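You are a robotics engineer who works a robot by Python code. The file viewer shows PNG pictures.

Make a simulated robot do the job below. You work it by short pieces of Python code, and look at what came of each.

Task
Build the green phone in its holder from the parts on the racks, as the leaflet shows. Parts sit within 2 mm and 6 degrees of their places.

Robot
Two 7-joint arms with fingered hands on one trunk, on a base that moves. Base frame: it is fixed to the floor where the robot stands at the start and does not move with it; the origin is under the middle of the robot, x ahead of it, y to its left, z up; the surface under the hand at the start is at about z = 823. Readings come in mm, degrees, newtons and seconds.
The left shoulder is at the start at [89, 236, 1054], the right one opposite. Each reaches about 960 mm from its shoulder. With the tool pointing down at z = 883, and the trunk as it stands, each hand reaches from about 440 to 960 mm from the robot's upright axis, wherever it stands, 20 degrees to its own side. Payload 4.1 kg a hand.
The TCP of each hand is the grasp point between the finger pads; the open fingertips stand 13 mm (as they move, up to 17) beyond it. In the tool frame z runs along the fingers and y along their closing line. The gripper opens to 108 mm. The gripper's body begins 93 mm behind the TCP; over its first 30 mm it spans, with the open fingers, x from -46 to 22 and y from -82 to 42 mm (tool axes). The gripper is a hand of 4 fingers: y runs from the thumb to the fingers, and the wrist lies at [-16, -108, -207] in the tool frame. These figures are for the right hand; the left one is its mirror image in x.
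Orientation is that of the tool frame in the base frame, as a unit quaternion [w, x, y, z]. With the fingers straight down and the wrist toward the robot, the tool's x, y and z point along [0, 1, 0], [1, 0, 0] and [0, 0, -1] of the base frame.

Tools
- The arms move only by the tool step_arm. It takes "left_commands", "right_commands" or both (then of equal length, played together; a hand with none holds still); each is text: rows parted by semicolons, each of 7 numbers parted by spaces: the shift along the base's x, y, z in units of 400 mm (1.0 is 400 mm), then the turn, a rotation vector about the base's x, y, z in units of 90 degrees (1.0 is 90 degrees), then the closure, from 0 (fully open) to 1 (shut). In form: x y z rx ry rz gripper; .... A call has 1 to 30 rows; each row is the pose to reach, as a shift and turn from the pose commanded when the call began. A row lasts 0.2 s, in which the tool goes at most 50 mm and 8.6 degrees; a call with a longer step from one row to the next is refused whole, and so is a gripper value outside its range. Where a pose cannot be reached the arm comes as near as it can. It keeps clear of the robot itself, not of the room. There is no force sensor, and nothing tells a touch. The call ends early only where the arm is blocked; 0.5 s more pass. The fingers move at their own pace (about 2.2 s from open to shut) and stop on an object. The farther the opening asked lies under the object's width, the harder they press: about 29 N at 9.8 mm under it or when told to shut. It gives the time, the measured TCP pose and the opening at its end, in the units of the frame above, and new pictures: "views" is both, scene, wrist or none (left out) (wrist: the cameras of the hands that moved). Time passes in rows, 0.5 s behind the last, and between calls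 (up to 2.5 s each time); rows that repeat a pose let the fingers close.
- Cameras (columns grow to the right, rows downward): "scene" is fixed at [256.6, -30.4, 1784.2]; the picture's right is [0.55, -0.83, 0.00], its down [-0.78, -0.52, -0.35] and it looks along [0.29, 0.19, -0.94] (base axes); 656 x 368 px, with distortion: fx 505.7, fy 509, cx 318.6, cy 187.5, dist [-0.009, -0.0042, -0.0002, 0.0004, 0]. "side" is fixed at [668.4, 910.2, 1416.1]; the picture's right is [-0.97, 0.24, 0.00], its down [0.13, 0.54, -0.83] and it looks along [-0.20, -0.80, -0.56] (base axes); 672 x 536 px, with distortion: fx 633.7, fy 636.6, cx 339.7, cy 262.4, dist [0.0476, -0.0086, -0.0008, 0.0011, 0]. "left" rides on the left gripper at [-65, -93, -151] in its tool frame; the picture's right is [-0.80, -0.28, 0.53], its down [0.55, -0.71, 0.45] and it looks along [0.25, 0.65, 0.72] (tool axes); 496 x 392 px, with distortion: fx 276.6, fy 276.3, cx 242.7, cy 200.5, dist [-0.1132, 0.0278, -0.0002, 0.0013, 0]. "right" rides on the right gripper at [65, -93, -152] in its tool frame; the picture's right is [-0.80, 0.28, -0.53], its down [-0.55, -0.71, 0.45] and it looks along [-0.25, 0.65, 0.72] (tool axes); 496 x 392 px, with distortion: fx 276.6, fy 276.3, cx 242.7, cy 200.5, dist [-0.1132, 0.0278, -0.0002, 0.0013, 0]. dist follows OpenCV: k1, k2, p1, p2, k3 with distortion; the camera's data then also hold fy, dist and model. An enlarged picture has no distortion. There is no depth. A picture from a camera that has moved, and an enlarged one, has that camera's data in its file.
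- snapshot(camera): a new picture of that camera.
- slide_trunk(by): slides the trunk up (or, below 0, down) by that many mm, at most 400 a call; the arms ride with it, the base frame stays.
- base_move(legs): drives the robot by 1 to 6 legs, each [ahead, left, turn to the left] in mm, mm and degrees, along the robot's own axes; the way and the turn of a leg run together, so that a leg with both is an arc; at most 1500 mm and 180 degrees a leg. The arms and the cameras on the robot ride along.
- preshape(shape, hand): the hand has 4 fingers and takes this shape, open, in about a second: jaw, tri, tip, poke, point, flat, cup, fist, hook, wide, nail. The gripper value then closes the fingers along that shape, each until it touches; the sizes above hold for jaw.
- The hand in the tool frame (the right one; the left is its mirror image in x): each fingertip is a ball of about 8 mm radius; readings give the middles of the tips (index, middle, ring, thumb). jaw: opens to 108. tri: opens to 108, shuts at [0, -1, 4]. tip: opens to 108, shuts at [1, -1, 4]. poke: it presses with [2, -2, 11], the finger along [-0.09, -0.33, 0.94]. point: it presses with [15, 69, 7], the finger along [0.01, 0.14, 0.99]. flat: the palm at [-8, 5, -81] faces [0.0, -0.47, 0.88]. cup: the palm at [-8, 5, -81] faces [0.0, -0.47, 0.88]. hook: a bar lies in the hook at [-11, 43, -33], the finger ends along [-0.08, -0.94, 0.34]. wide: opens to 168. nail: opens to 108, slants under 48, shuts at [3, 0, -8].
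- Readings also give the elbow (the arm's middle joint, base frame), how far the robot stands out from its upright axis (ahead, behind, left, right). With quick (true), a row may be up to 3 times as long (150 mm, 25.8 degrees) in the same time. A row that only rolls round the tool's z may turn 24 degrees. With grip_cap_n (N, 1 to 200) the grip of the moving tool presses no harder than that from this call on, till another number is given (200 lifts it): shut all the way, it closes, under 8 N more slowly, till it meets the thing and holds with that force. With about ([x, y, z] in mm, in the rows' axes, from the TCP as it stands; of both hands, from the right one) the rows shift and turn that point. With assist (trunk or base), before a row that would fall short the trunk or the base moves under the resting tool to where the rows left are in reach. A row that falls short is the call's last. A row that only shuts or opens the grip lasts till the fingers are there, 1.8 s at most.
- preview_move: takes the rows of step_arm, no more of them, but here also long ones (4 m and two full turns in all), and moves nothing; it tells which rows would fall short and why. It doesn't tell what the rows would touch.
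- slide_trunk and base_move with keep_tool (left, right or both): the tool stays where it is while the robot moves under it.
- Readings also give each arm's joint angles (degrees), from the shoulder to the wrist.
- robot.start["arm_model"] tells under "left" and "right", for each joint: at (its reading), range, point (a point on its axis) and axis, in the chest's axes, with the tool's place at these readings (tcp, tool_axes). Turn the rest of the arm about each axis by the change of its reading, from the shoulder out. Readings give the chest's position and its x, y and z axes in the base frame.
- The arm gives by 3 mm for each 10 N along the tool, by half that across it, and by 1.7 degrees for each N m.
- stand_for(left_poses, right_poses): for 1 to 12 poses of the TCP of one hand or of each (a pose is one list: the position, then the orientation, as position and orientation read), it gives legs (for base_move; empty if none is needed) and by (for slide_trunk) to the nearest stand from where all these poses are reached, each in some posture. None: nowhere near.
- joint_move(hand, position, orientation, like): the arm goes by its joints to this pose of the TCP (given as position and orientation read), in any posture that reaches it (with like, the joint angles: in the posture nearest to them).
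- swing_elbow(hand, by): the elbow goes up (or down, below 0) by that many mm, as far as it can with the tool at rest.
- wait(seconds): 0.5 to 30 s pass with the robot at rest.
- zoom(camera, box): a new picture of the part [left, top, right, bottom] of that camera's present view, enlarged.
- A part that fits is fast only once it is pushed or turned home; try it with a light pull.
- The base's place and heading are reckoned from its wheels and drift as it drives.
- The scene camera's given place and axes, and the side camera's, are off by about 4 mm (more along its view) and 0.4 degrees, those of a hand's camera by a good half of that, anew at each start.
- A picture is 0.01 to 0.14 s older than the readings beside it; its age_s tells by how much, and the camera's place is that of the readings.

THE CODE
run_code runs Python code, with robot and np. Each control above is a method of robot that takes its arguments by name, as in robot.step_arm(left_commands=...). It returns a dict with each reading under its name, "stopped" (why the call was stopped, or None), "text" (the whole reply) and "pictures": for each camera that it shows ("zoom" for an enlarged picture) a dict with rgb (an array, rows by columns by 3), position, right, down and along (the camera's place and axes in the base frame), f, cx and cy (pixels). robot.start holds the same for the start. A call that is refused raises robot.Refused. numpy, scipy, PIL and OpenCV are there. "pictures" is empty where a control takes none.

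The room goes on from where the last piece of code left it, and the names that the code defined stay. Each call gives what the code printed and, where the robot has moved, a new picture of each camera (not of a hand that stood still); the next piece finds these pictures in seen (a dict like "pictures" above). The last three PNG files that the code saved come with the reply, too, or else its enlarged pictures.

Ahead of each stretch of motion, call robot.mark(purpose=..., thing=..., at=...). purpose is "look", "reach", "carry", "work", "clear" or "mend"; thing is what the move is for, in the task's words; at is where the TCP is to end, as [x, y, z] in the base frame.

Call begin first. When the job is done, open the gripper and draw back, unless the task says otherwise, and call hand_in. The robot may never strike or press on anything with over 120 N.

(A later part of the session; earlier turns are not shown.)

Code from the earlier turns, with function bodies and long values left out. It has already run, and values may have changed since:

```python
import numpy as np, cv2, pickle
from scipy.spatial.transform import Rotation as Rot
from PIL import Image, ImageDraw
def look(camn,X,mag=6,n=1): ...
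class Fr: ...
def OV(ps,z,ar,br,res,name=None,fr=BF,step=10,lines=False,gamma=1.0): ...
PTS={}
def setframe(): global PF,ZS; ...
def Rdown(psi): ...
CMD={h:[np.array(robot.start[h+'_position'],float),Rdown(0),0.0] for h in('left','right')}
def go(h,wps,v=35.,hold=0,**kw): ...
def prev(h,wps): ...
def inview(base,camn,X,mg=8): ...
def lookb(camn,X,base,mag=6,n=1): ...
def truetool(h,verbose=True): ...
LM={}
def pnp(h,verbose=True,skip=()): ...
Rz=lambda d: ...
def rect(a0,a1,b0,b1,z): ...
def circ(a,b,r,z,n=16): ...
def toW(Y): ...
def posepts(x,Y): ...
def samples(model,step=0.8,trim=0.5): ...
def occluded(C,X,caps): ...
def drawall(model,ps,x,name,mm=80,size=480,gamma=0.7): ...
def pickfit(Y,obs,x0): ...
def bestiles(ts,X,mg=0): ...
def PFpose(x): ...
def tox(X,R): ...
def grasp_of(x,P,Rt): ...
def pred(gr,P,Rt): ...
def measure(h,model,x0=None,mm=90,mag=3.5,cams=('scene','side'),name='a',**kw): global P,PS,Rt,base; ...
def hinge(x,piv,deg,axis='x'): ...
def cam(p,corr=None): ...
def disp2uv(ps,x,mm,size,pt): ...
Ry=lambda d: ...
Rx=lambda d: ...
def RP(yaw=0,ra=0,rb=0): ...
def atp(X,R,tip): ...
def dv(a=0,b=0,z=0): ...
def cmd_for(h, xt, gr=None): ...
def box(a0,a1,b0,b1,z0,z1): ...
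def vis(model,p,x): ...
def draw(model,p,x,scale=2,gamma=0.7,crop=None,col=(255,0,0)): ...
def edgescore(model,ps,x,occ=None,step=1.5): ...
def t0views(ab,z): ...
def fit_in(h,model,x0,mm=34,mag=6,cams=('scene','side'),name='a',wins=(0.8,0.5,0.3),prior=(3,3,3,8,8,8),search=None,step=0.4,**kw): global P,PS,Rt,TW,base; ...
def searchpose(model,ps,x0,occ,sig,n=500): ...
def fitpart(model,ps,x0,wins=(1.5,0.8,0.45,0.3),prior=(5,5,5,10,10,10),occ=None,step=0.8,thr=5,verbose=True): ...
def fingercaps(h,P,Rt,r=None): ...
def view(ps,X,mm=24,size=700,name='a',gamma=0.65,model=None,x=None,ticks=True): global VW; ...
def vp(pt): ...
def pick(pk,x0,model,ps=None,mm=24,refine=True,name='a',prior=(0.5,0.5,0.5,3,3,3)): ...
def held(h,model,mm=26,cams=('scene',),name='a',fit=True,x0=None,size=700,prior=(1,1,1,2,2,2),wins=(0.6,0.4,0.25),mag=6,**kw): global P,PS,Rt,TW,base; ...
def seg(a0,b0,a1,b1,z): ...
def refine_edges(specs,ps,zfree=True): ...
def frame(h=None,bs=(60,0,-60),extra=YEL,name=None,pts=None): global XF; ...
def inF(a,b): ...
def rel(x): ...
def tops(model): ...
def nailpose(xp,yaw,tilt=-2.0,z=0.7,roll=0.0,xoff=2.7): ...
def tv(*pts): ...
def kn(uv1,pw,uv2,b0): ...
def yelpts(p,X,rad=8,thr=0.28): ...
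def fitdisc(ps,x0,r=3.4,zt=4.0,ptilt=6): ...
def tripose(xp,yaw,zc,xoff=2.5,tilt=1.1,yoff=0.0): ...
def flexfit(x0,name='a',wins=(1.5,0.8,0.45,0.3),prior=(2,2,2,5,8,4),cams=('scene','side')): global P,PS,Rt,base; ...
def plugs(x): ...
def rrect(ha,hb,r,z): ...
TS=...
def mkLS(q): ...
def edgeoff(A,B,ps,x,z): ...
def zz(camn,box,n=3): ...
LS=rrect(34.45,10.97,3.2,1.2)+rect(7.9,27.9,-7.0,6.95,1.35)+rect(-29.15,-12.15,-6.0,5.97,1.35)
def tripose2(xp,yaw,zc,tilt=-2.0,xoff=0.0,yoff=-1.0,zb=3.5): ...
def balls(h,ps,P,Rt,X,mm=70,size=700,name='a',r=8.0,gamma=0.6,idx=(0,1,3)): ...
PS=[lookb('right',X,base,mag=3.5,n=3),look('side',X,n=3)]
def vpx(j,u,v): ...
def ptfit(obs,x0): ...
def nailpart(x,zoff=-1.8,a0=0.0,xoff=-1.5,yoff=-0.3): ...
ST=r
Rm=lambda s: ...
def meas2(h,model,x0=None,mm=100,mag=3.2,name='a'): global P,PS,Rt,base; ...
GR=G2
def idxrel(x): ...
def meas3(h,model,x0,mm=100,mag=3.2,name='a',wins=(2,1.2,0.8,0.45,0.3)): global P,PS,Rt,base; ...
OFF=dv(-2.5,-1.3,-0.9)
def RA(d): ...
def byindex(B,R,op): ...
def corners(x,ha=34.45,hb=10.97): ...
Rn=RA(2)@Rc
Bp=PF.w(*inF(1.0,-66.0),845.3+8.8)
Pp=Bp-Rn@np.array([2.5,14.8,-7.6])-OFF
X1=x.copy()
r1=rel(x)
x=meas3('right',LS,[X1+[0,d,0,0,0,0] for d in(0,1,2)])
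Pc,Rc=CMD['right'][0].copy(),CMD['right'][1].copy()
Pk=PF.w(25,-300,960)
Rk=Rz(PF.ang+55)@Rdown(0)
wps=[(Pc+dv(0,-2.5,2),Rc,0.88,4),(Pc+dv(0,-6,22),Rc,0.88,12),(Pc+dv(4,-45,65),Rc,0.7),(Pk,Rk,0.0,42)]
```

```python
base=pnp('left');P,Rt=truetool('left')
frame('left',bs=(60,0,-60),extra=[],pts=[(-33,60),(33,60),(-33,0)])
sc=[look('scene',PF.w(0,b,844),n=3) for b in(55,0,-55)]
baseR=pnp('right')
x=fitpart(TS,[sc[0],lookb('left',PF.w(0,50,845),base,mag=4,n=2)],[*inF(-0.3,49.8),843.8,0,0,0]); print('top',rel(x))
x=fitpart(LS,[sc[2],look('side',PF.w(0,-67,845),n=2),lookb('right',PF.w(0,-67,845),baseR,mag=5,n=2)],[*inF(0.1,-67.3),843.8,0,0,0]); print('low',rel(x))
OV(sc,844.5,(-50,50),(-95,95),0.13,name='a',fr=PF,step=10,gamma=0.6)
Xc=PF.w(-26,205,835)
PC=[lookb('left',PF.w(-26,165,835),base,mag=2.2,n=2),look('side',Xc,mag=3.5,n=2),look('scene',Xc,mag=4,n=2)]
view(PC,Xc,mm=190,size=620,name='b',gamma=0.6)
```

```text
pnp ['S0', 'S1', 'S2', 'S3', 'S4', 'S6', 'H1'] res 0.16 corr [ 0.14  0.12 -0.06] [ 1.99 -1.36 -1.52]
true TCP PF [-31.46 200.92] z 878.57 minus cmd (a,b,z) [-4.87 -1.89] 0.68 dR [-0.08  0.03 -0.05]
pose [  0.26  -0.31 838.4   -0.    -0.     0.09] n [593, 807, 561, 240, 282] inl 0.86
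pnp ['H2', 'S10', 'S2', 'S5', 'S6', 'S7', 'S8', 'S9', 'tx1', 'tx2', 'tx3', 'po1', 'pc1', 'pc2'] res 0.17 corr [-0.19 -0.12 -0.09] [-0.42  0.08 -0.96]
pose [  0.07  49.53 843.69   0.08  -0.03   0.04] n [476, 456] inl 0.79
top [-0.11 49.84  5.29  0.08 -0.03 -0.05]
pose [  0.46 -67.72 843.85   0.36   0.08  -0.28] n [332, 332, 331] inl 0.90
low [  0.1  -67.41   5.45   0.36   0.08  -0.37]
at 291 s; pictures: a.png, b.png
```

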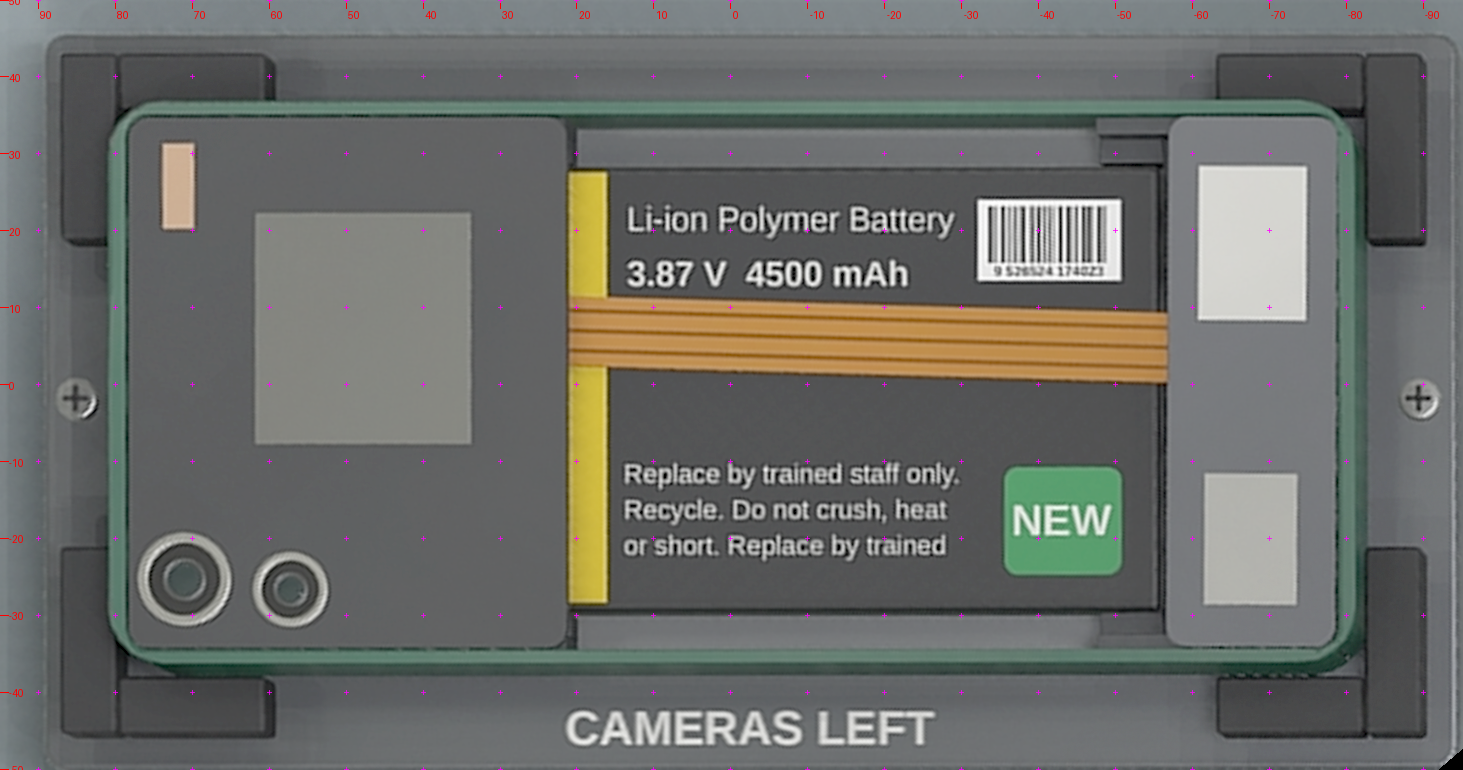

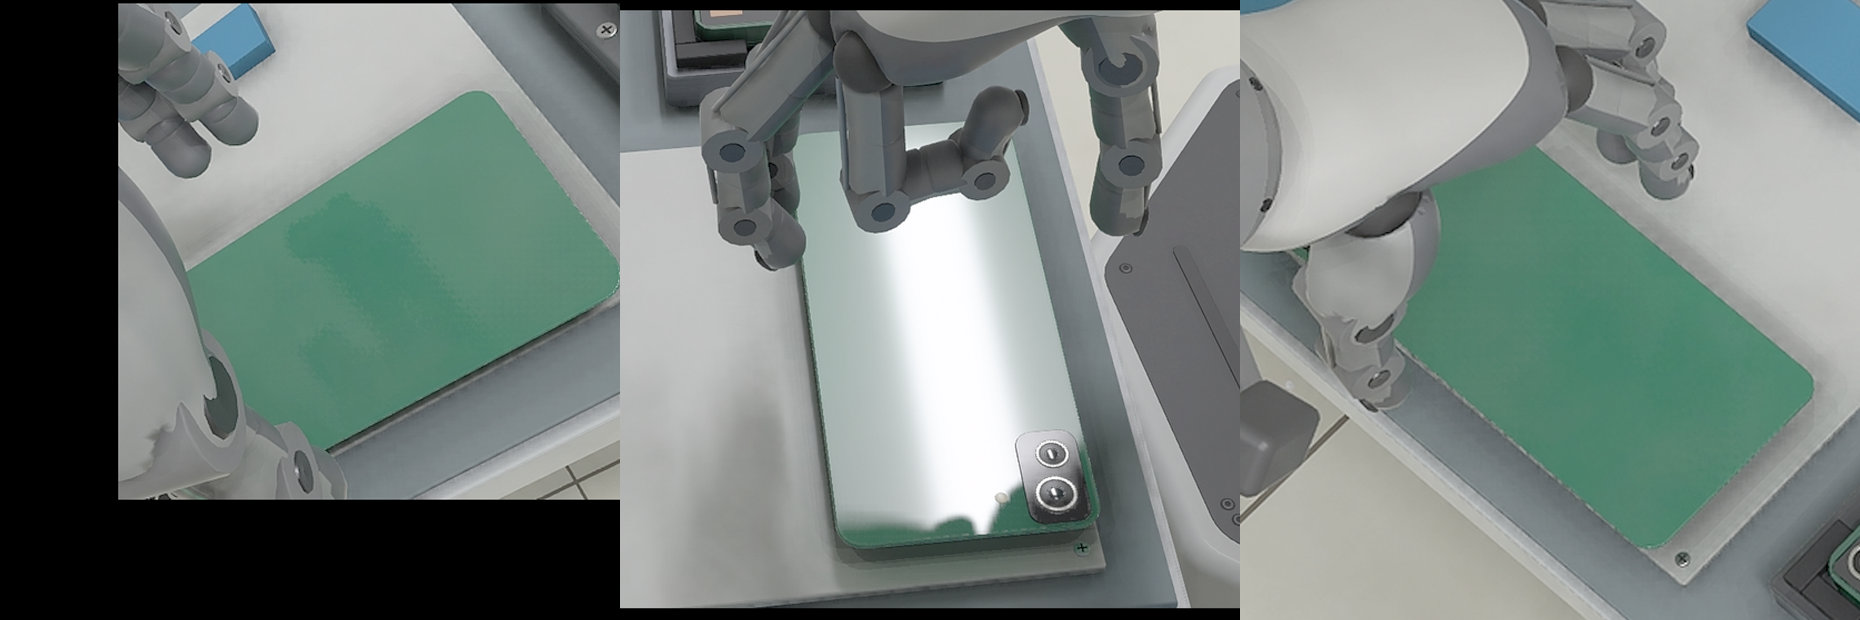

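```python
PCs=[lookb('left',PF.w(a,b,835),base,mag=4,n=2) for a,b in((-60,135),(8,135),(8,200),(-62,190))]+[look('side',PF.w(-26,b,835),n=2) for b in(265,190)]+[look('scene',PF.w(-26,150,835),n=2),lookb('right',PF.w(-26,135,835),baseR,mag=6,n=3)]
T0c=[p for ab in((-26,260),(-26,150)) for p in t0views(ab,835)]
BC0=rrect(36.4,81,8,1.5)
xc=fitpart(BC0,PCs[:7],[-26,205,833.6,0,0,-0.7],wins=(3,1.5,0.8,0.45,0.3),occ=fingercaps('left',P,Rt))
for nm,A,B in[('+a',(36.4,-70),(36.4,70)),('-a',(-36.4,-70),(-36.4,70)),('+b',(-27,81),(27,81)),('-b',(-27,-81),(27,-81))]:
    print(nm,[edgeoff(A,B,ps,xc,1.5) for ps in(PCs[:4],PCs[4:6],PCs[6:7],T0c[0::2])])
ps=[look('side',PF.w(0,285,835),n=3),PCs[7],PCs[0]]
ims=[]
for p,X in zip(ps,[PF.w(2,283,835),PF.w(0,125,835),PF.w(-60,130,835)]):
    view([p],X,mm=30,size=600,name='a',gamma=0.55); ims.append(np.array(Image.open('a.png')))
Image.fromarray(np.hstack(ims)).save('a.png')
OV(T0c[0::2],835.15,(-75,20),(115,295),0.14,name='b',fr=PF,step=10,gamma=0.6)
```

```text
pose [-26.04 205.11 831.83  -0.94  -4.43  -1.02] n [103, 124, 133, 99, 123, 48, 137] inl 0.71
+a [array([0., 0.]), array([ 0.36, -0.  ]), array([0.81, 0.  ]), array([0.66, 0.  ])]
-a [array([-0.01, -0.  ]), array([-0.09,  0.  ]), array([-0.54, -0.  ]), array([-0.89, -0.  ])]
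+b [array([0., 0.]), array([-0.  , -0.03]), array([0., 0.]), array([ 0.  , -0.04])]
-b [array([-0.  ,  0.03]), array([-0.07, -0.9 ]), array([ 0.01, -0.18]), array([ 0.01, -0.21])]
at 291 s; pictures: a.png, b.png
```

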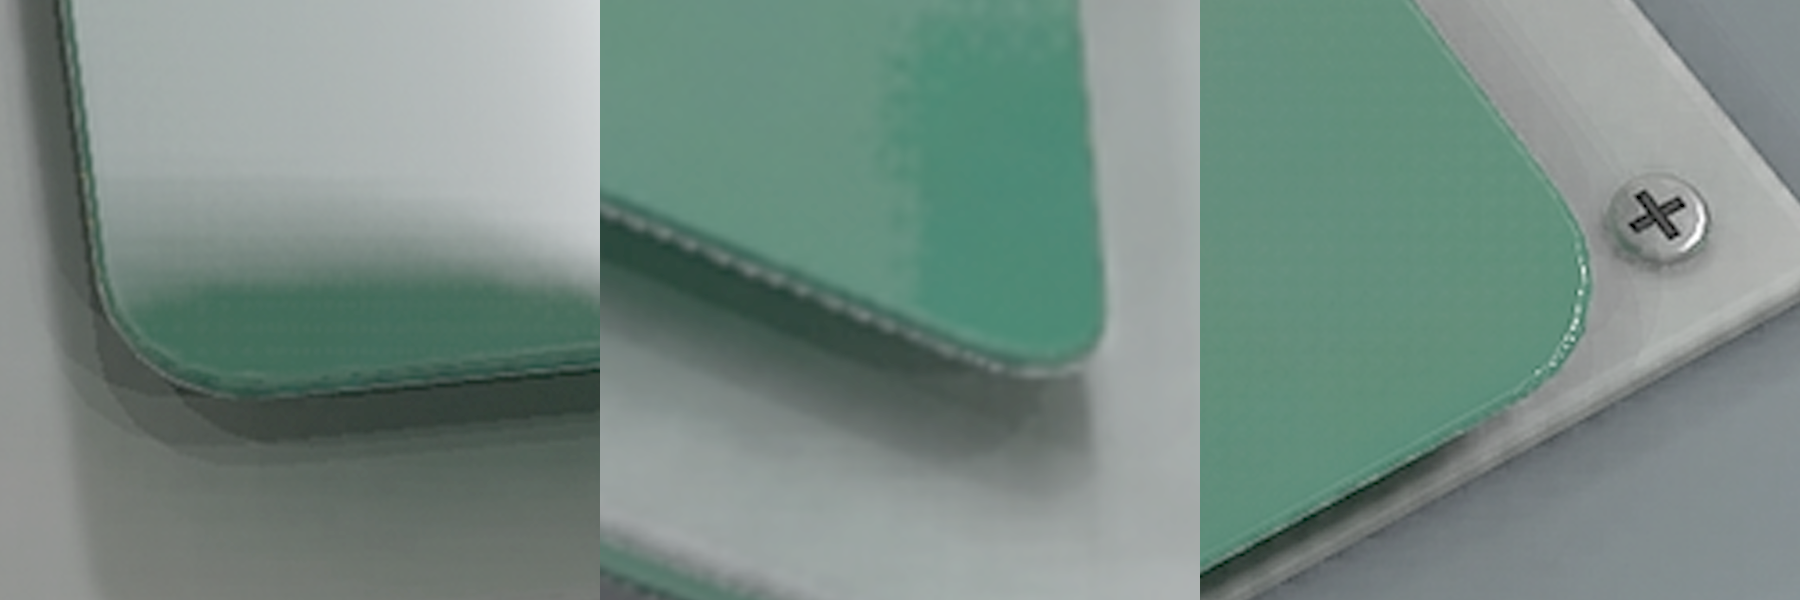

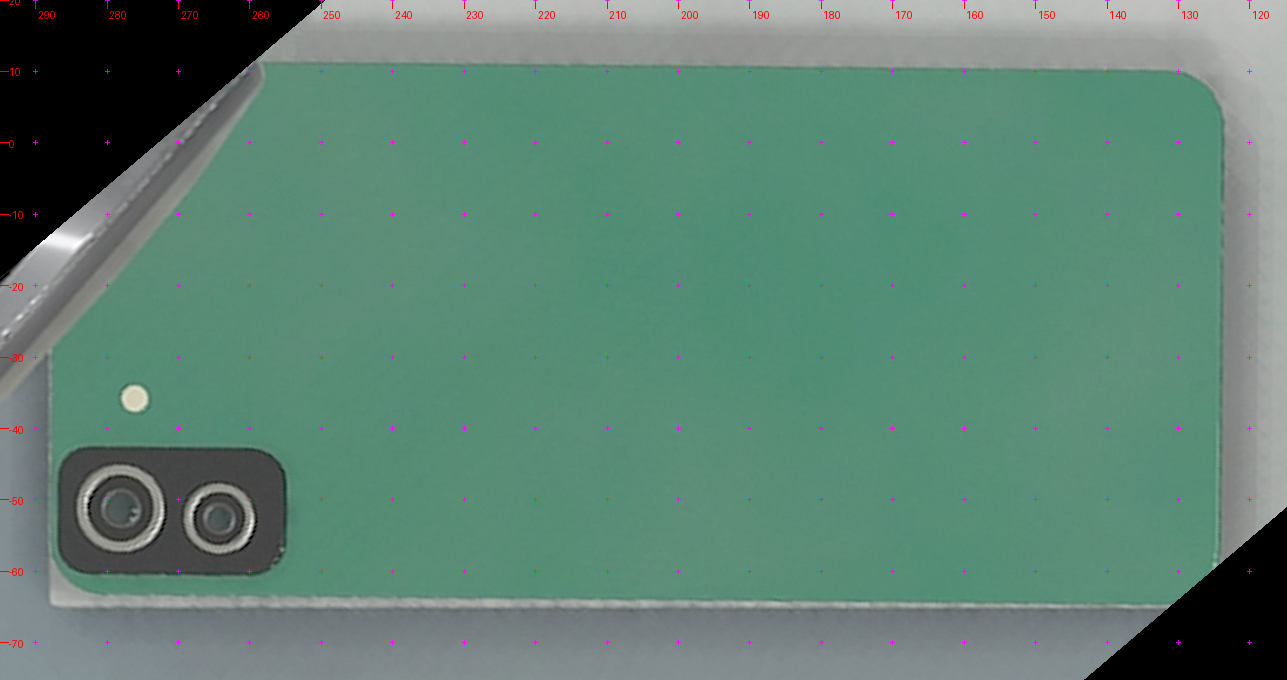

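```python
BC0=rrect(37.2,82.0,9,0.8)
allp=PCs+T0c
xc=fitpart(BC0,PCs[:7]+T0c[0::2],[-26.5,205.8,833.6,0,0,-0.7],wins=(1.5,0.8,0.45,0.3),prior=(5,5,0.01,0.01,0.01,5),occ=None)
for nm,A,B in[('+a',(37.2,-70),(37.2,70)),('-a',(-37.2,-70),(-37.2,70)),('+b',(-27,82),(27,82)),('-b',(-27,-82),(27,-82))]:
    print(nm,[edgeoff(A,B,ps,xc,0.8) for ps in(PCs[:4],PCs[4:6],PCs[6:7],T0c[0::2],PCs[7:8])])
drawall(BC0,[PCs[0],PCs[1],PCs[4]],xc,'a',170,600)
```

```text
pose [-26.51 206.11 833.59   0.    -0.01  -0.45] n [104, 62, 0, 100, 265, 315, 213, 332, 332] inl 0.64
+a [array([ 0.7, -0. ]), array([ 0.01, -0.  ]), array([ 0.46, -0.  ]), array([ 0.46, -0.  ]), array([0.47, 0.  ])]
-a [array([-0.19, -0.  ]), array([ 0.23, -0.  ]), array([ 0.03, -0.  ]), array([-0.1, -0. ]), array([-0.23, -0.  ])]
+b [array([0., 0.]), array([0.  , 0.26]), array([0., 0.]), array([-0.  ,  0.54]), array([0., 0.])]
-b [array([-0.  ,  0.16]), array([-0.  , -0.39]), array([-0.  , -0.11]), array([-0.  , -0.08]), array([ 0.  , -0.77])]
at 291 s; pictures: a.png
```

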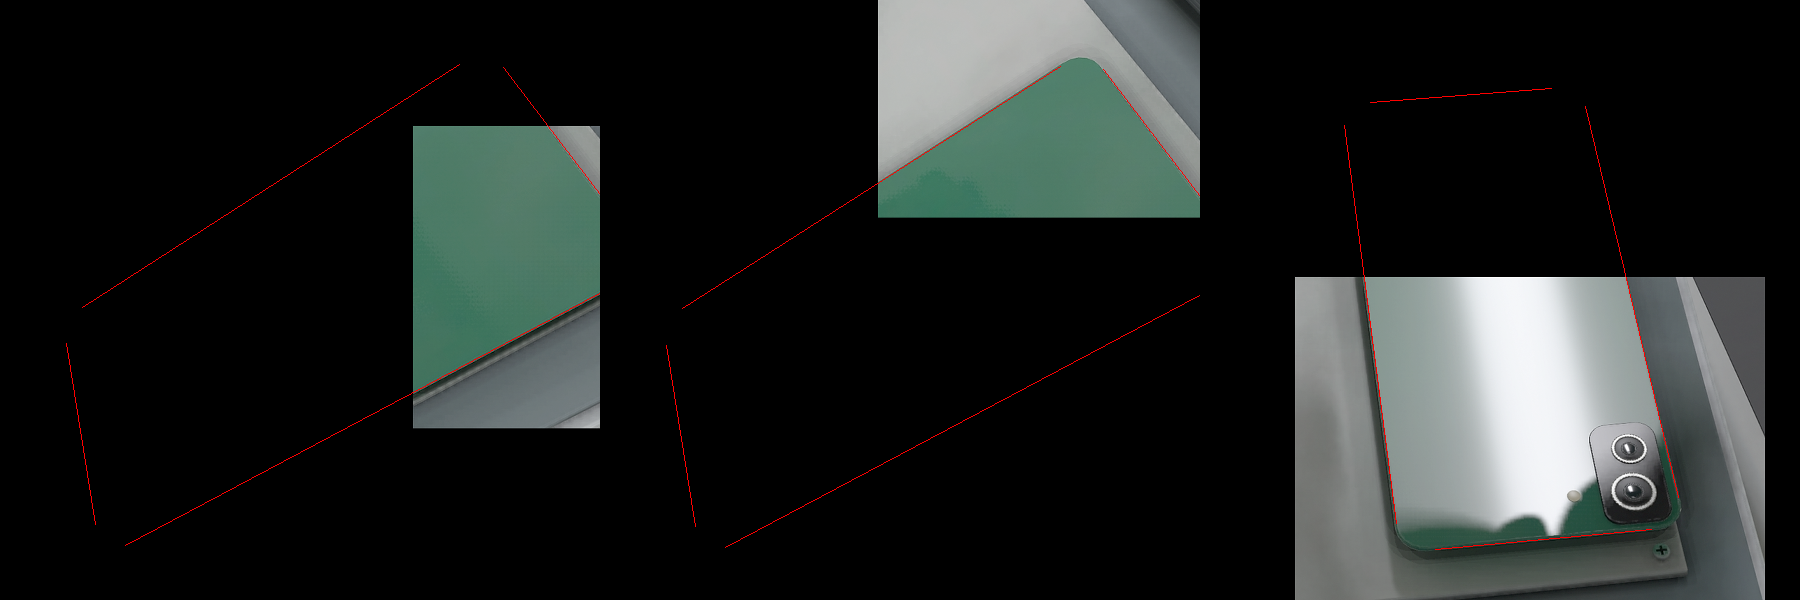

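```python
for k in('bc1',): PTS.pop(k,None); LM.pop(k,None)
XC=np.array([-26.3,206.2,833.6,0,0,-0.5])
Tg,Rg=tripose(XC,XC[5],zc=0.4,xoff=2.2,tilt=-1.0,yoff=0.0); Tg=Tg+dv(0,0,0.45); print(PF.l(Tg),Tg[2])
off=dv(-3.2,-0.8,0.3); Rn=Rg@Rt.T@CMD['left'][1]; Pn=Tg-off
robot.mark(purpose='reach',thing='back cover',at=[float(v) for v in Tg])
go('left',[(Pn+dv(0,0,14),Rn,0.2,14),(Pn+dv(0,0,3),Rn,0.2,6)],hold=1,grip_cap_n=200)
base=pnp('left');P,Rt=truetool('left'); print('err',PF.l(P)-PF.l(Tg),P[2]-Tg[2])
X=P+Rt@np.array([0,0,4.])
PR=[look('side',X,n=3),lookb('left',X,base,mag=2.5,n=3)]
balls('left',PR,P,Rt,X,mm=130,size=800)
```

```text
[-26.38 204.  ] 837.9494669330475
left t 292.0 stop None P [513.3 405.6 841.3] PF [-23.34 204.2 ] dP [-0.24 -0.58  0.65] dR [-0.25  0.15 -0.15] open 87.4 g 0.200 tips [-8.2, 51.7, 3.8] [6.1, -51.1, 3.4]
pnp ['S1', 'S2', 'S3', 'S4', 'H1'] res 0.18 corr [0.05 0.05 0.  ] [ 1.22 -0.23 -0.38]
true TCP PF [-25.95 204.27] z 840.77 minus cmd (a,b,z) [-2.77 -0.53] 0.12 dR [-0.32  0.08 -0.26]
err [0.43 0.27] 2.8247912542651648
at 292 s; pictures: scene, right, left, side, a.png
```

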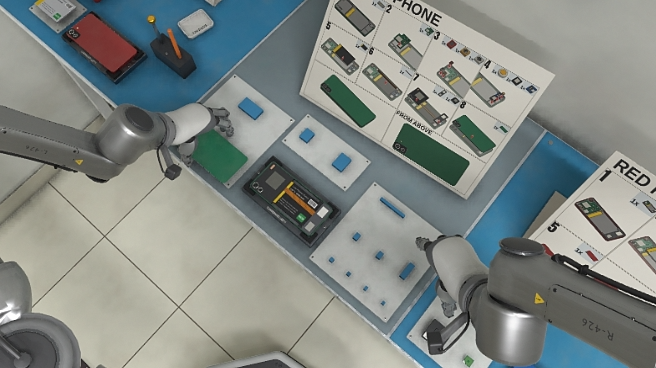

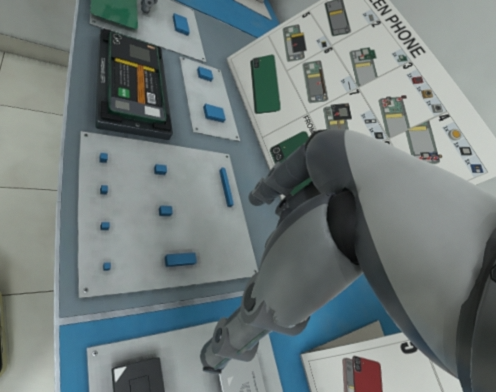

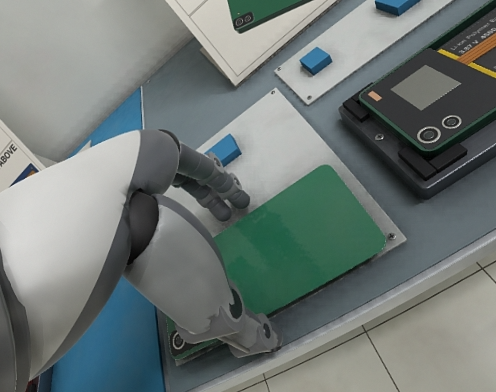

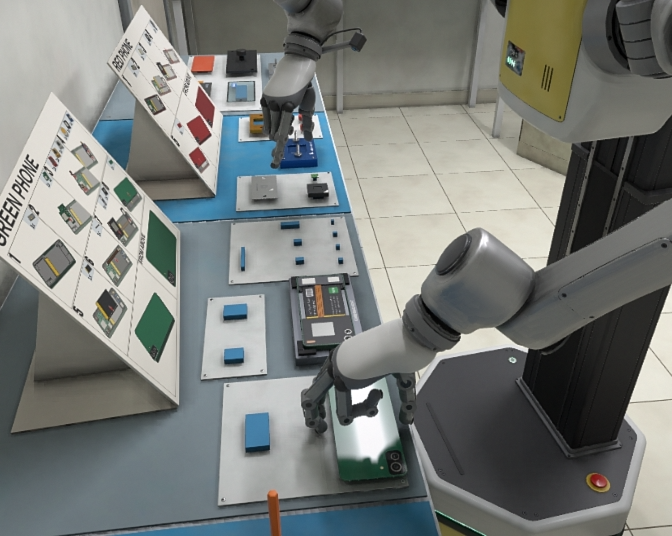

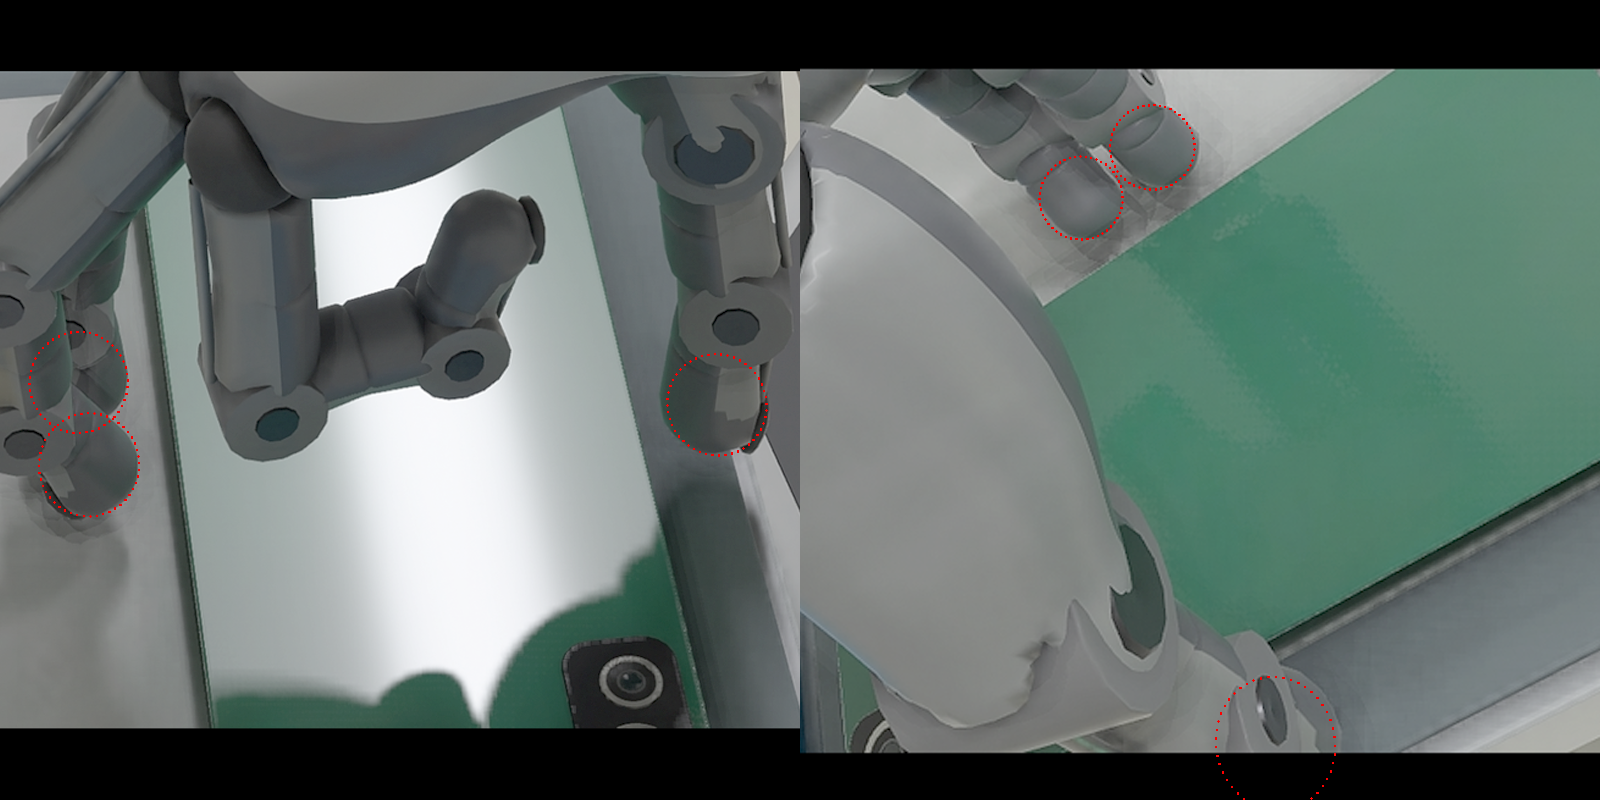

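```python
Pn=CMD['left'][0]+(Tg-P)+dv(0,0,-0.1)
Rn=Rg@Rt.T@CMD['left'][1]
go('left',[(Pn,Rn,0.25,1.5)],hold=1)
base=pnp('left');P,Rt=truetool('left'); print('err',PF.l(P)-PF.l(Tg),P[2]-Tg[2], np.degrees(Rot.from_matrix(Rt@Rg.T).as_rotvec()))
def silh(ha,hb,r,z0,z1):
    m=[]
    for A,B,n in[((-ha+r,-hb),(ha-r,-hb),(0,-1)),((-ha+r,hb),(ha-r,hb),(0,1)),((-ha,-hb+r),(-ha,hb-r),(-1,0)),((ha,-hb+r),(ha,hb-r),(1,0))]:
        n=np.array([*n,0.])
        m.append((np.array([*A,z0]),np.array([*B,z0]),[n])); m.append((np.array([*A,z1]),np.array([*B,z1]),[-n]))
    return m
BC1=silh(37.3,82.2,9,0.2,1.3)
PCs=[lookb('left',PF.w(a,b,835),base,mag=3.5,n=2) for a,b in((-60,140),(8,140),(-52,272))]+[look('side',PF.w(-26,b,835),n=2) for b in(265,190)]+[look('scene',PF.w(-26,150,835),n=2)]
XC=fitpart(BC1,PCs+T0c[0::2],XC,wins=(0.8,0.45,0.3),prior=(5,5,0.01,0.01,0.01,5),occ=None)
view([PCs[2],PCs[3],T0c[0]],PF.w(-50,270,836),mm=45,size=620,name='a',gamma=0.6)
```

```text
left t 293.1 stop None P [512.6 405.4 838.9] PF [-24.01 203.91] dP [-0.48 -0.56  1.18] dR [0.23 0.07 0.13] open 80.9 g 0.250 tips [-9.2, 47.9, 5.4] [4.9, -46.6, 2.9]
pnp ['S1', 'S2', 'S3', 'S4', 'H1'] res 0.15 corr [0.02 0.14 0.08] [ 1.03  0.11 -0.66]
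true TCP PF [-26.71 203.93] z 837.21 minus cmd (a,b,z) [-3.1 -0.6] -0.51 dR [0.12 0.03 0.01]
err [-0.33 -0.07] -0.7381884332622803 [ 0.44 -0.05  0.27]
pose [-26.39 206.32 833.61  -0.01  -0.    -0.41] n [100, 72, 61, 117, 72, 138, 443, 443] inl 0.76
at 293 s; pictures: scene, left, side, a.png
```

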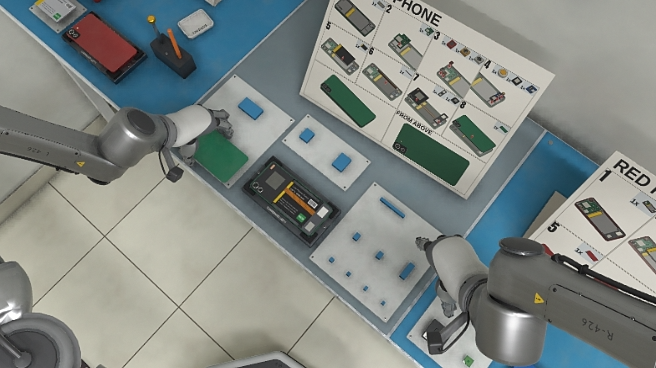

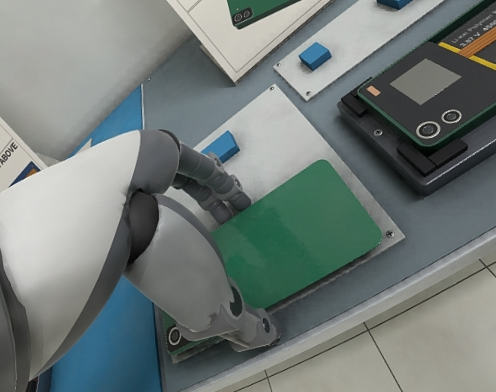

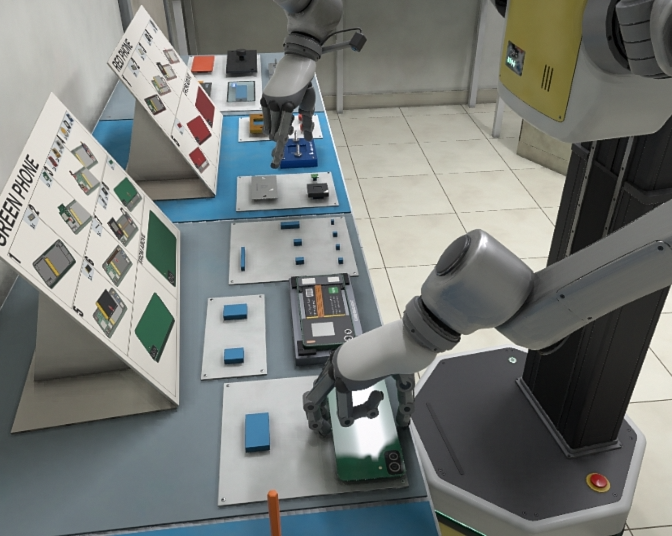

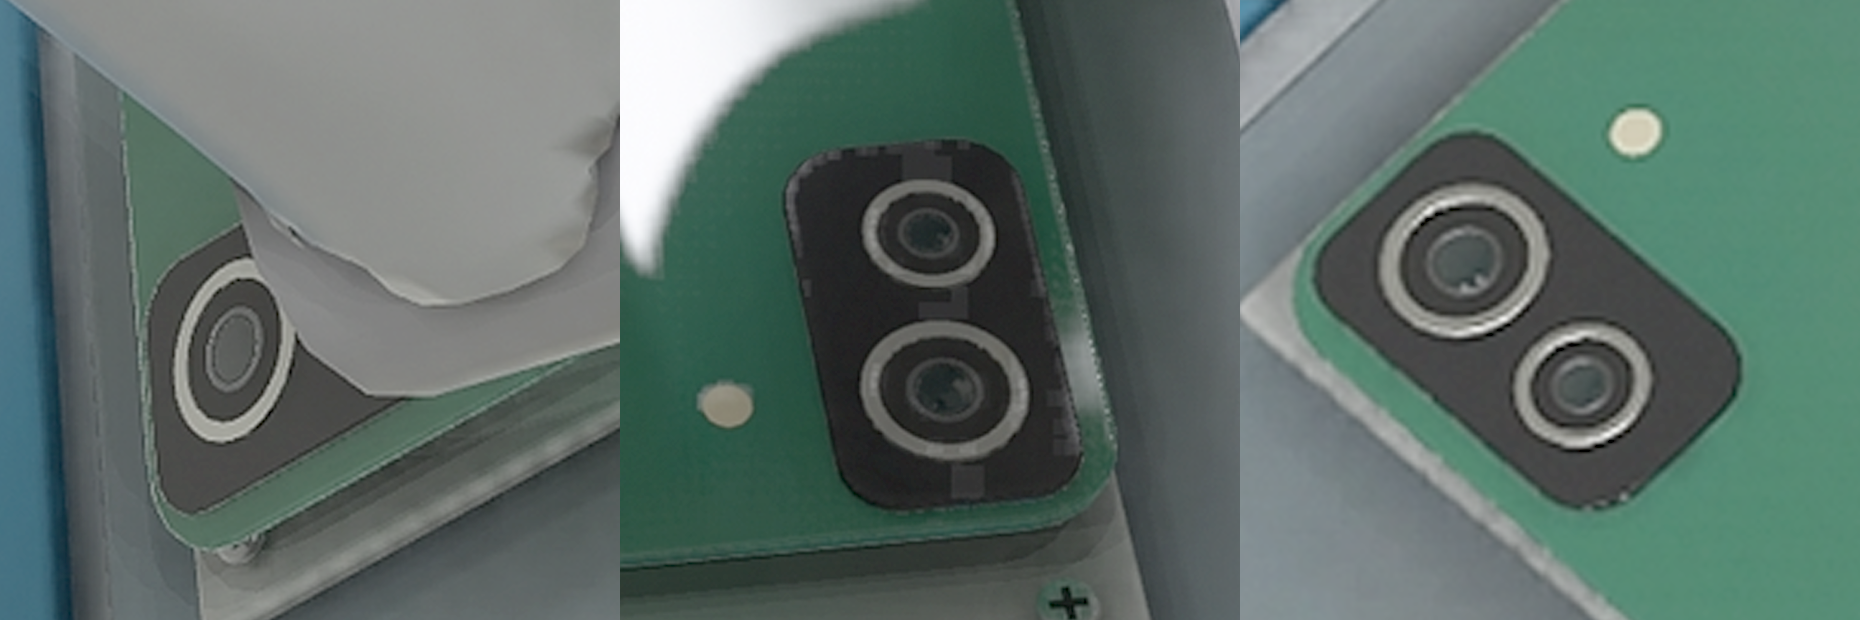

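```python
def topart(a,b): return (Rz(-XC[5])@np.array([a-XC[0],b-XC[1],0]))[:2]
feat=[]
pp=[PCs[2],PCs[3],T0c[0]]
def seg3(m): return [(s[0],s[1],None) for s in m]
for (a,b,r) in((-51.2,278.1,6.2),(-52.5,264.3,4.95),(-35.7,276.2,1.9)):
    c=topart(a,b); m=seg3(circ(c[0],c[1],r,1.6))
    y=fitpart(m,pp[1:],XC,wins=(0.6,0.4,0.3),prior=(3,3,3,1e-3,1e-3,1e-3),step=0.4)
    d=y[:3]-XC[:3]; print(c,d); feat+=seg3(circ(c[0]+d[0],c[1]+d[1],r,1.6+d[2]))
BC=BC1+feat
go('left',[(CMD['left'][0]+dv(0.2,0,0.6),Rx(-0.25)@CMD['left'][1],0.25)],hold=1)
base=pnp('left');P,Rt=truetool('left'); print('err',PF.l(P)-PF.l(Tg),P[2]-Tg[2], np.degrees(Rot.from_matrix(Rt@Rg.T).as_rotvec()))
```

```text
pose [-26.38 206.15 833.91  -0.01  -0.    -0.41] n [18, 48] inl 0.88
[-25.32  71.6 ] [ 0.02 -0.18  0.31]
pose [-26.46 206.26 833.69  -0.01  -0.    -0.41] n [13, 32] inl 0.84
[-26.52  57.79] [-0.07 -0.06  0.08]
pose [-26.4  206.28 833.6   -0.01  -0.    -0.41] n [4, 16] inl 0.95
[-9.81 69.81] [-0.   -0.04 -0.01]
left t 293.6 stop None P [512.4 406.4 838.8] PF [-24.34 204.88] dP [-0.87  0.46  0.48] dR [-0.02 -0.22 -0.19] open 80.7 g 0.250 tips [-9.2, 47.9, 5.4] [4.5, -47.4, 2.8]
pnp ['S1', 'S2', 'S3', 'S4', 'H1'] res 0.13 corr [0.19 0.04 0.04] [ 2.15 -0.13 -0.57]
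true TCP PF [-26.34 203.87] z 837.37 minus cmd (a,b,z) [-2.93 -0.65] -0.95 dR [ 0.03 -0.1  -0.01]
err [ 0.04 -0.13] -0.5753837338297672 [ 0.1  -0.18  0.25]
at 294 s; pictures: scene, side, 4437_zoom.png, 4438_zoom.png, 4439_zoom.png
```

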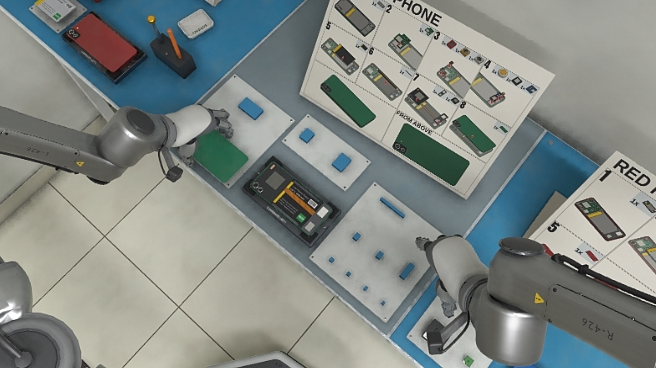

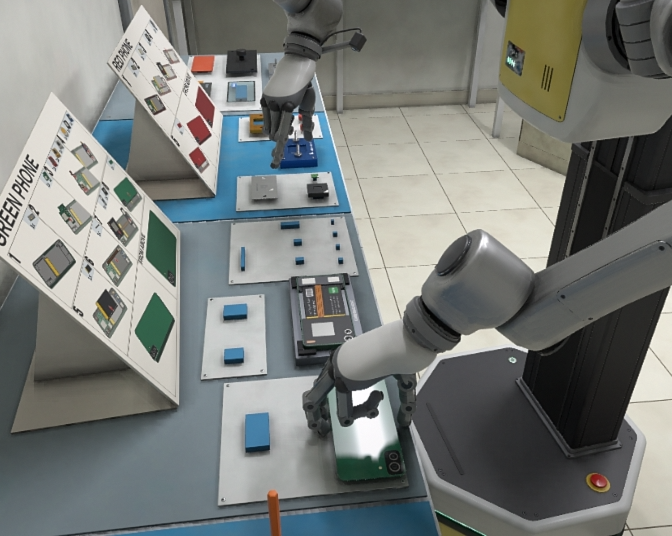

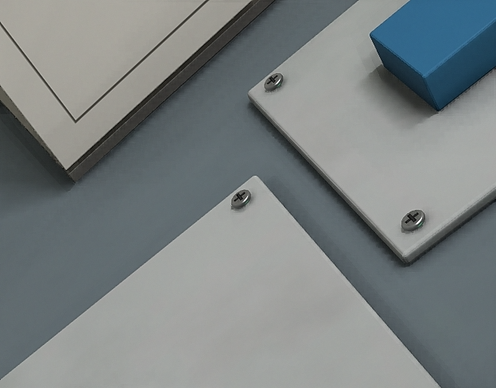

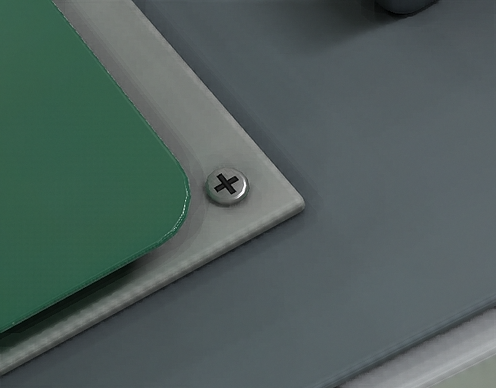

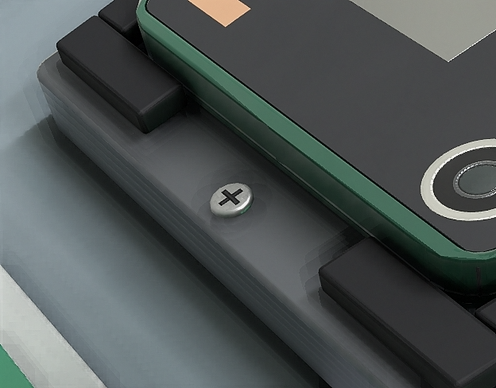

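```python
go('left',[(CMD['left'][0]+dv(0,0,0.55),None,0.25),(None,None,None),(None,None,None)],grip_cap_n=5)
base=pnp('left');P,Rt=truetool('left'); e=P[2]-Tg[2]; print('err',PF.l(P)-PF.l(Tg),e)
if abs(e)<0.35:
    go('left',[(None,None,0.30),(None,None,0.34),(None,None,1.0),(None,None,1.0)],grip_cap_n=5)
def measC(x0=None,name='a',wins=(1.5,0.8,0.45,0.3),right=False):
    global P,Rt,PS,base
    base=pnp('left');P,Rt=truetool('left')
    if x0 is None: x0=pred(GR,P,Rt)
    x0=np.array(x0,float); W=lambda a,b: posepts(x0,np.array([[a,b,1.]]))[0]
    PS=[lookb('left',W(a,b),base,mag=3.2,n=2) for a,b in((-30,-62),(30,-62),(-25,68)) if inview(base,'left',W(a,b))]+[look('side',W(0,58),n=2),look('side',W(0,-55),n=2),look('scene',W(0,-55),n=2),look('scene',W(0,55),n=2)]
    if right:
        bR=pnp('right',verbose=False); PS.append(lookb('right',W(0,-65),bR,mag=6,n=2))
    print('pred',x0)
    x=fitpart(BC,PS,x0,wins=wins,occ=fingercaps('left',P,Rt))
    X=PFpose(x)[0]
    view([lookb('left',W(0,-20),base,mag=1.6),look('side',X,mag=3.5),look('scene',X,mag=4)],X,mm=200,size=620,name=name,model=BC,x=x)
    return x
x=measC(XC); GR=grasp_of(x,P,Rt); print(GR[0],ST['left_fingertips'])
```

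```text
left t 294.4 stop None P [512.4 405.4 840.3] PF [-24.21 203.89] dP [-0.87 -0.54  1.43] dR [-0.1  -0.13 -0.03] open 80.7 g 0.250 tips [-9.2, 47.9, 5.4] [4.5, -47.4, 2.8]
pnp ['S1', 'S2', 'S3', 'S4', 'H1'] res 0.15 corr [0.05 0.1  0.01] [ 1.76  0.86 -0.97]
true TCP PF [-26.47 204.33] z 838.20 minus cmd (a,b,z) [-3.06 -0.2 ] -0.68 dR [-0.13 -0.17  0.01]
err [-0.09  0.33] 0.24564835455998946
left t 296.1 stop None P [512.4 405.3 840.4] PF [-24.2  203.79] dP [-0.87 -0.64  1.53] dR [-0.1  -0.13 -0.03] open 70.8 g 1.000 tips [-9.8, 43.8, 3.5] [4.8, -42.7, 2.8]
pnp ['S1', 'S2', 'S3', 'S4', 'H1'] res 0.15 corr [0.07 0.11 0.02] [ 1.2   0.68 -1.26]
true TCP PF [-26.39 204.56] z 838.89 minus cmd (a,b,z) [-2.98  0.03] 0.01 dR [-0.13 -0.17  0.04]
pred [-26.39 206.32 833.61  -0.01  -0.    -0.41]
pose [-24.94 206.06 833.92   0.35  -0.17  -0.81] n [118, 163, 16, 197, 45, 242, 94] inl 0.85
[1.51 1.34 4.99] [[-9.8, 43.8, 3.5], [8.7, 44.8, 4.6], [26.2, -7.3, -65.9], [4.8, -42.7, 2.8]]
at 296 s; pictures: scene, left, side, a.png
```

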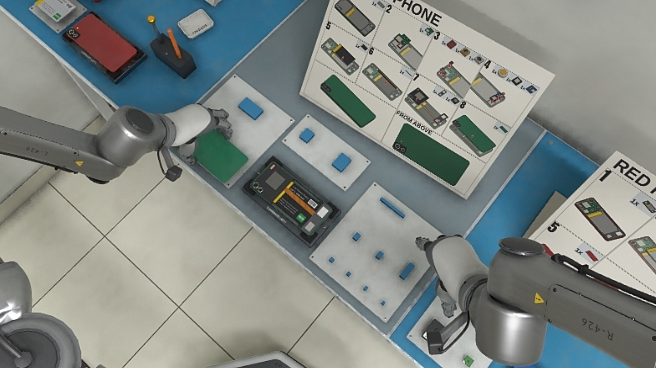

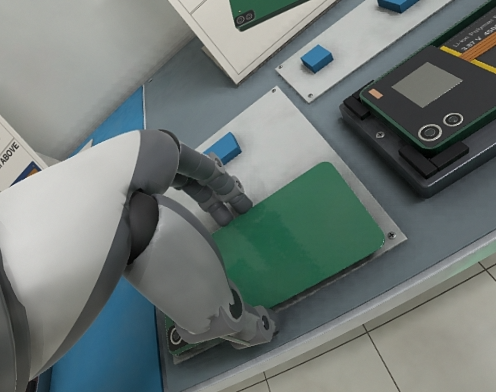

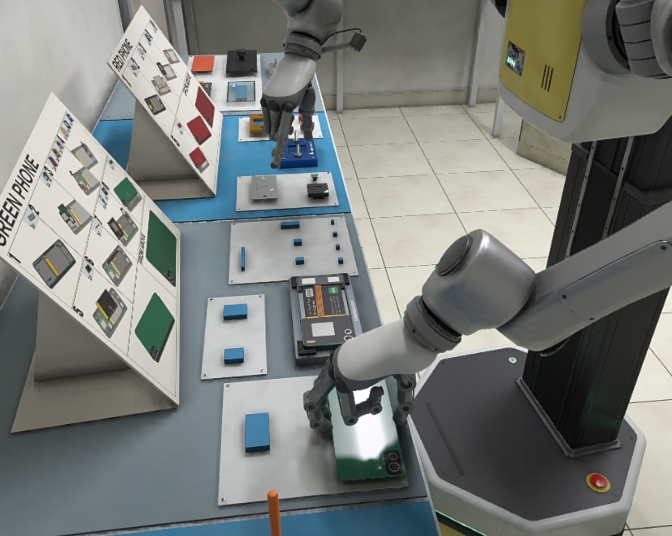

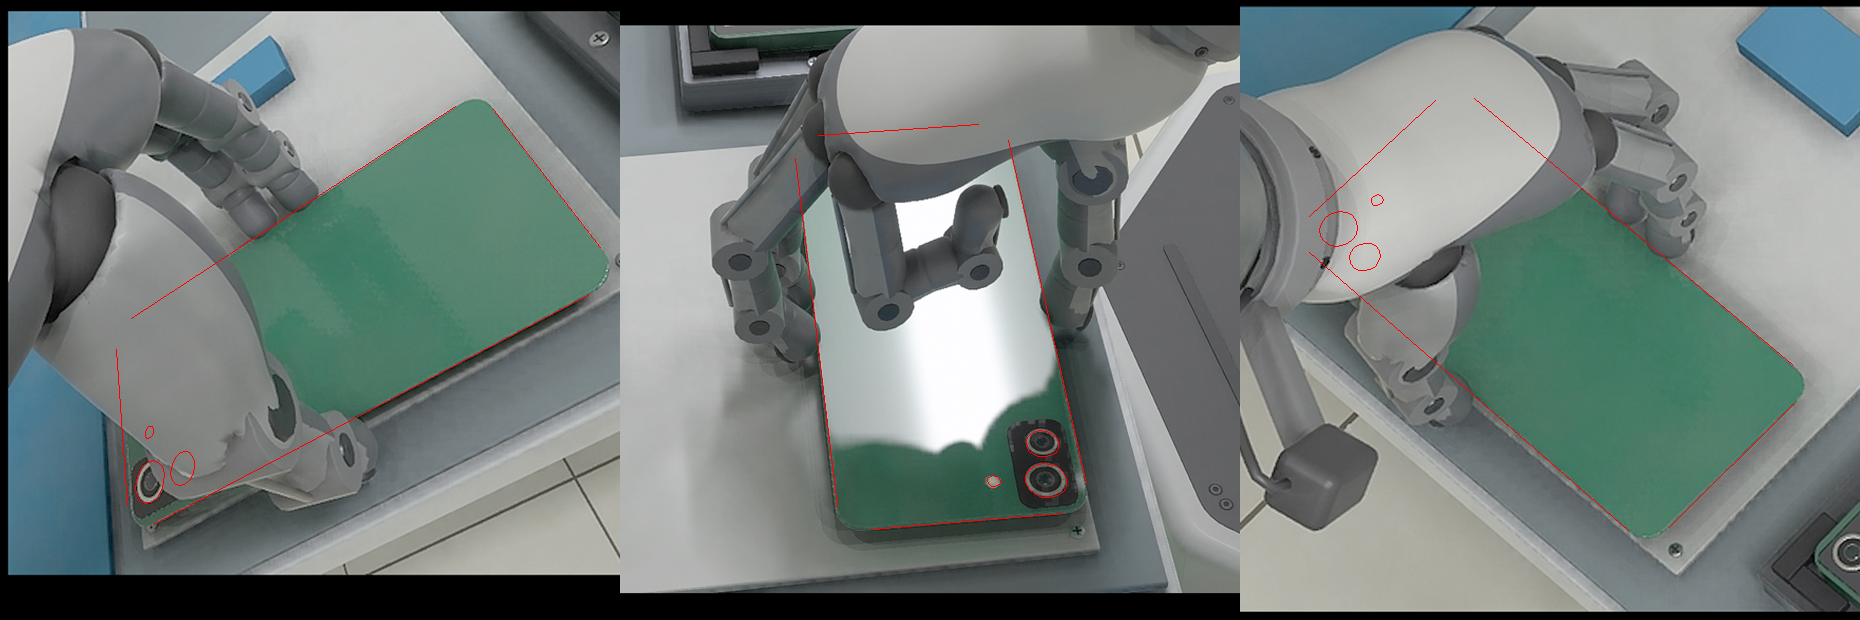

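```python
robot.mark(purpose='carry',thing='back cover',at=[float(v) for v in PF.w(*inF(-1.3,-1.5),850.5)])
Pc=CMD['left'][0].copy()
go('left',[(Pc+dv(0,0,3),None,1.0,1.5)],hold=2)
x=measC(); G2=grasp_of(x,P,Rt); print(G2[0],np.degrees(Rot.from_matrix(G2[1]@GR[1].T).as_rotvec()),ST['left_fingertips']); GR=G2
```

```text
left t 297.0 stop None P [512.7 405.3 841.5] PF [-23.9  203.83] dP [-0.57 -0.64 -0.37] dR [-0.1  -0.13 -0.03] open 70.8 g 1.000 tips [-9.8, 43.8, 3.5] [4.8, -42.7, 2.8]
pnp ['S1', 'S2', 'S3', 'S4', 'H1'] res 0.14 corr [0.1  0.03 0.04] [ 2.12  0.27 -0.25]
true TCP PF [-26.53 203.84] z 841.08 minus cmd (a,b,z) [-3.11 -0.69] -0.79 dR [-0.1  -0.16  0.05]
pred [-25.08 205.35 836.12   0.38  -0.16  -0.79]
pose [-24.88 205.27 835.14   1.09  -0.73  -0.91] n [128, 163, 15, 260, 102, 244, 93] inl 0.79
[1.44 1.51 5.98] [-0.57  0.7   0.13] [[-9.8, 43.8, 3.5], [8.7, 44.8, 4.6], [27.0, -6.5, -69.0], [4.8, -42.7, 2.8]]
at 297 s; pictures: scene, side, a.png
```

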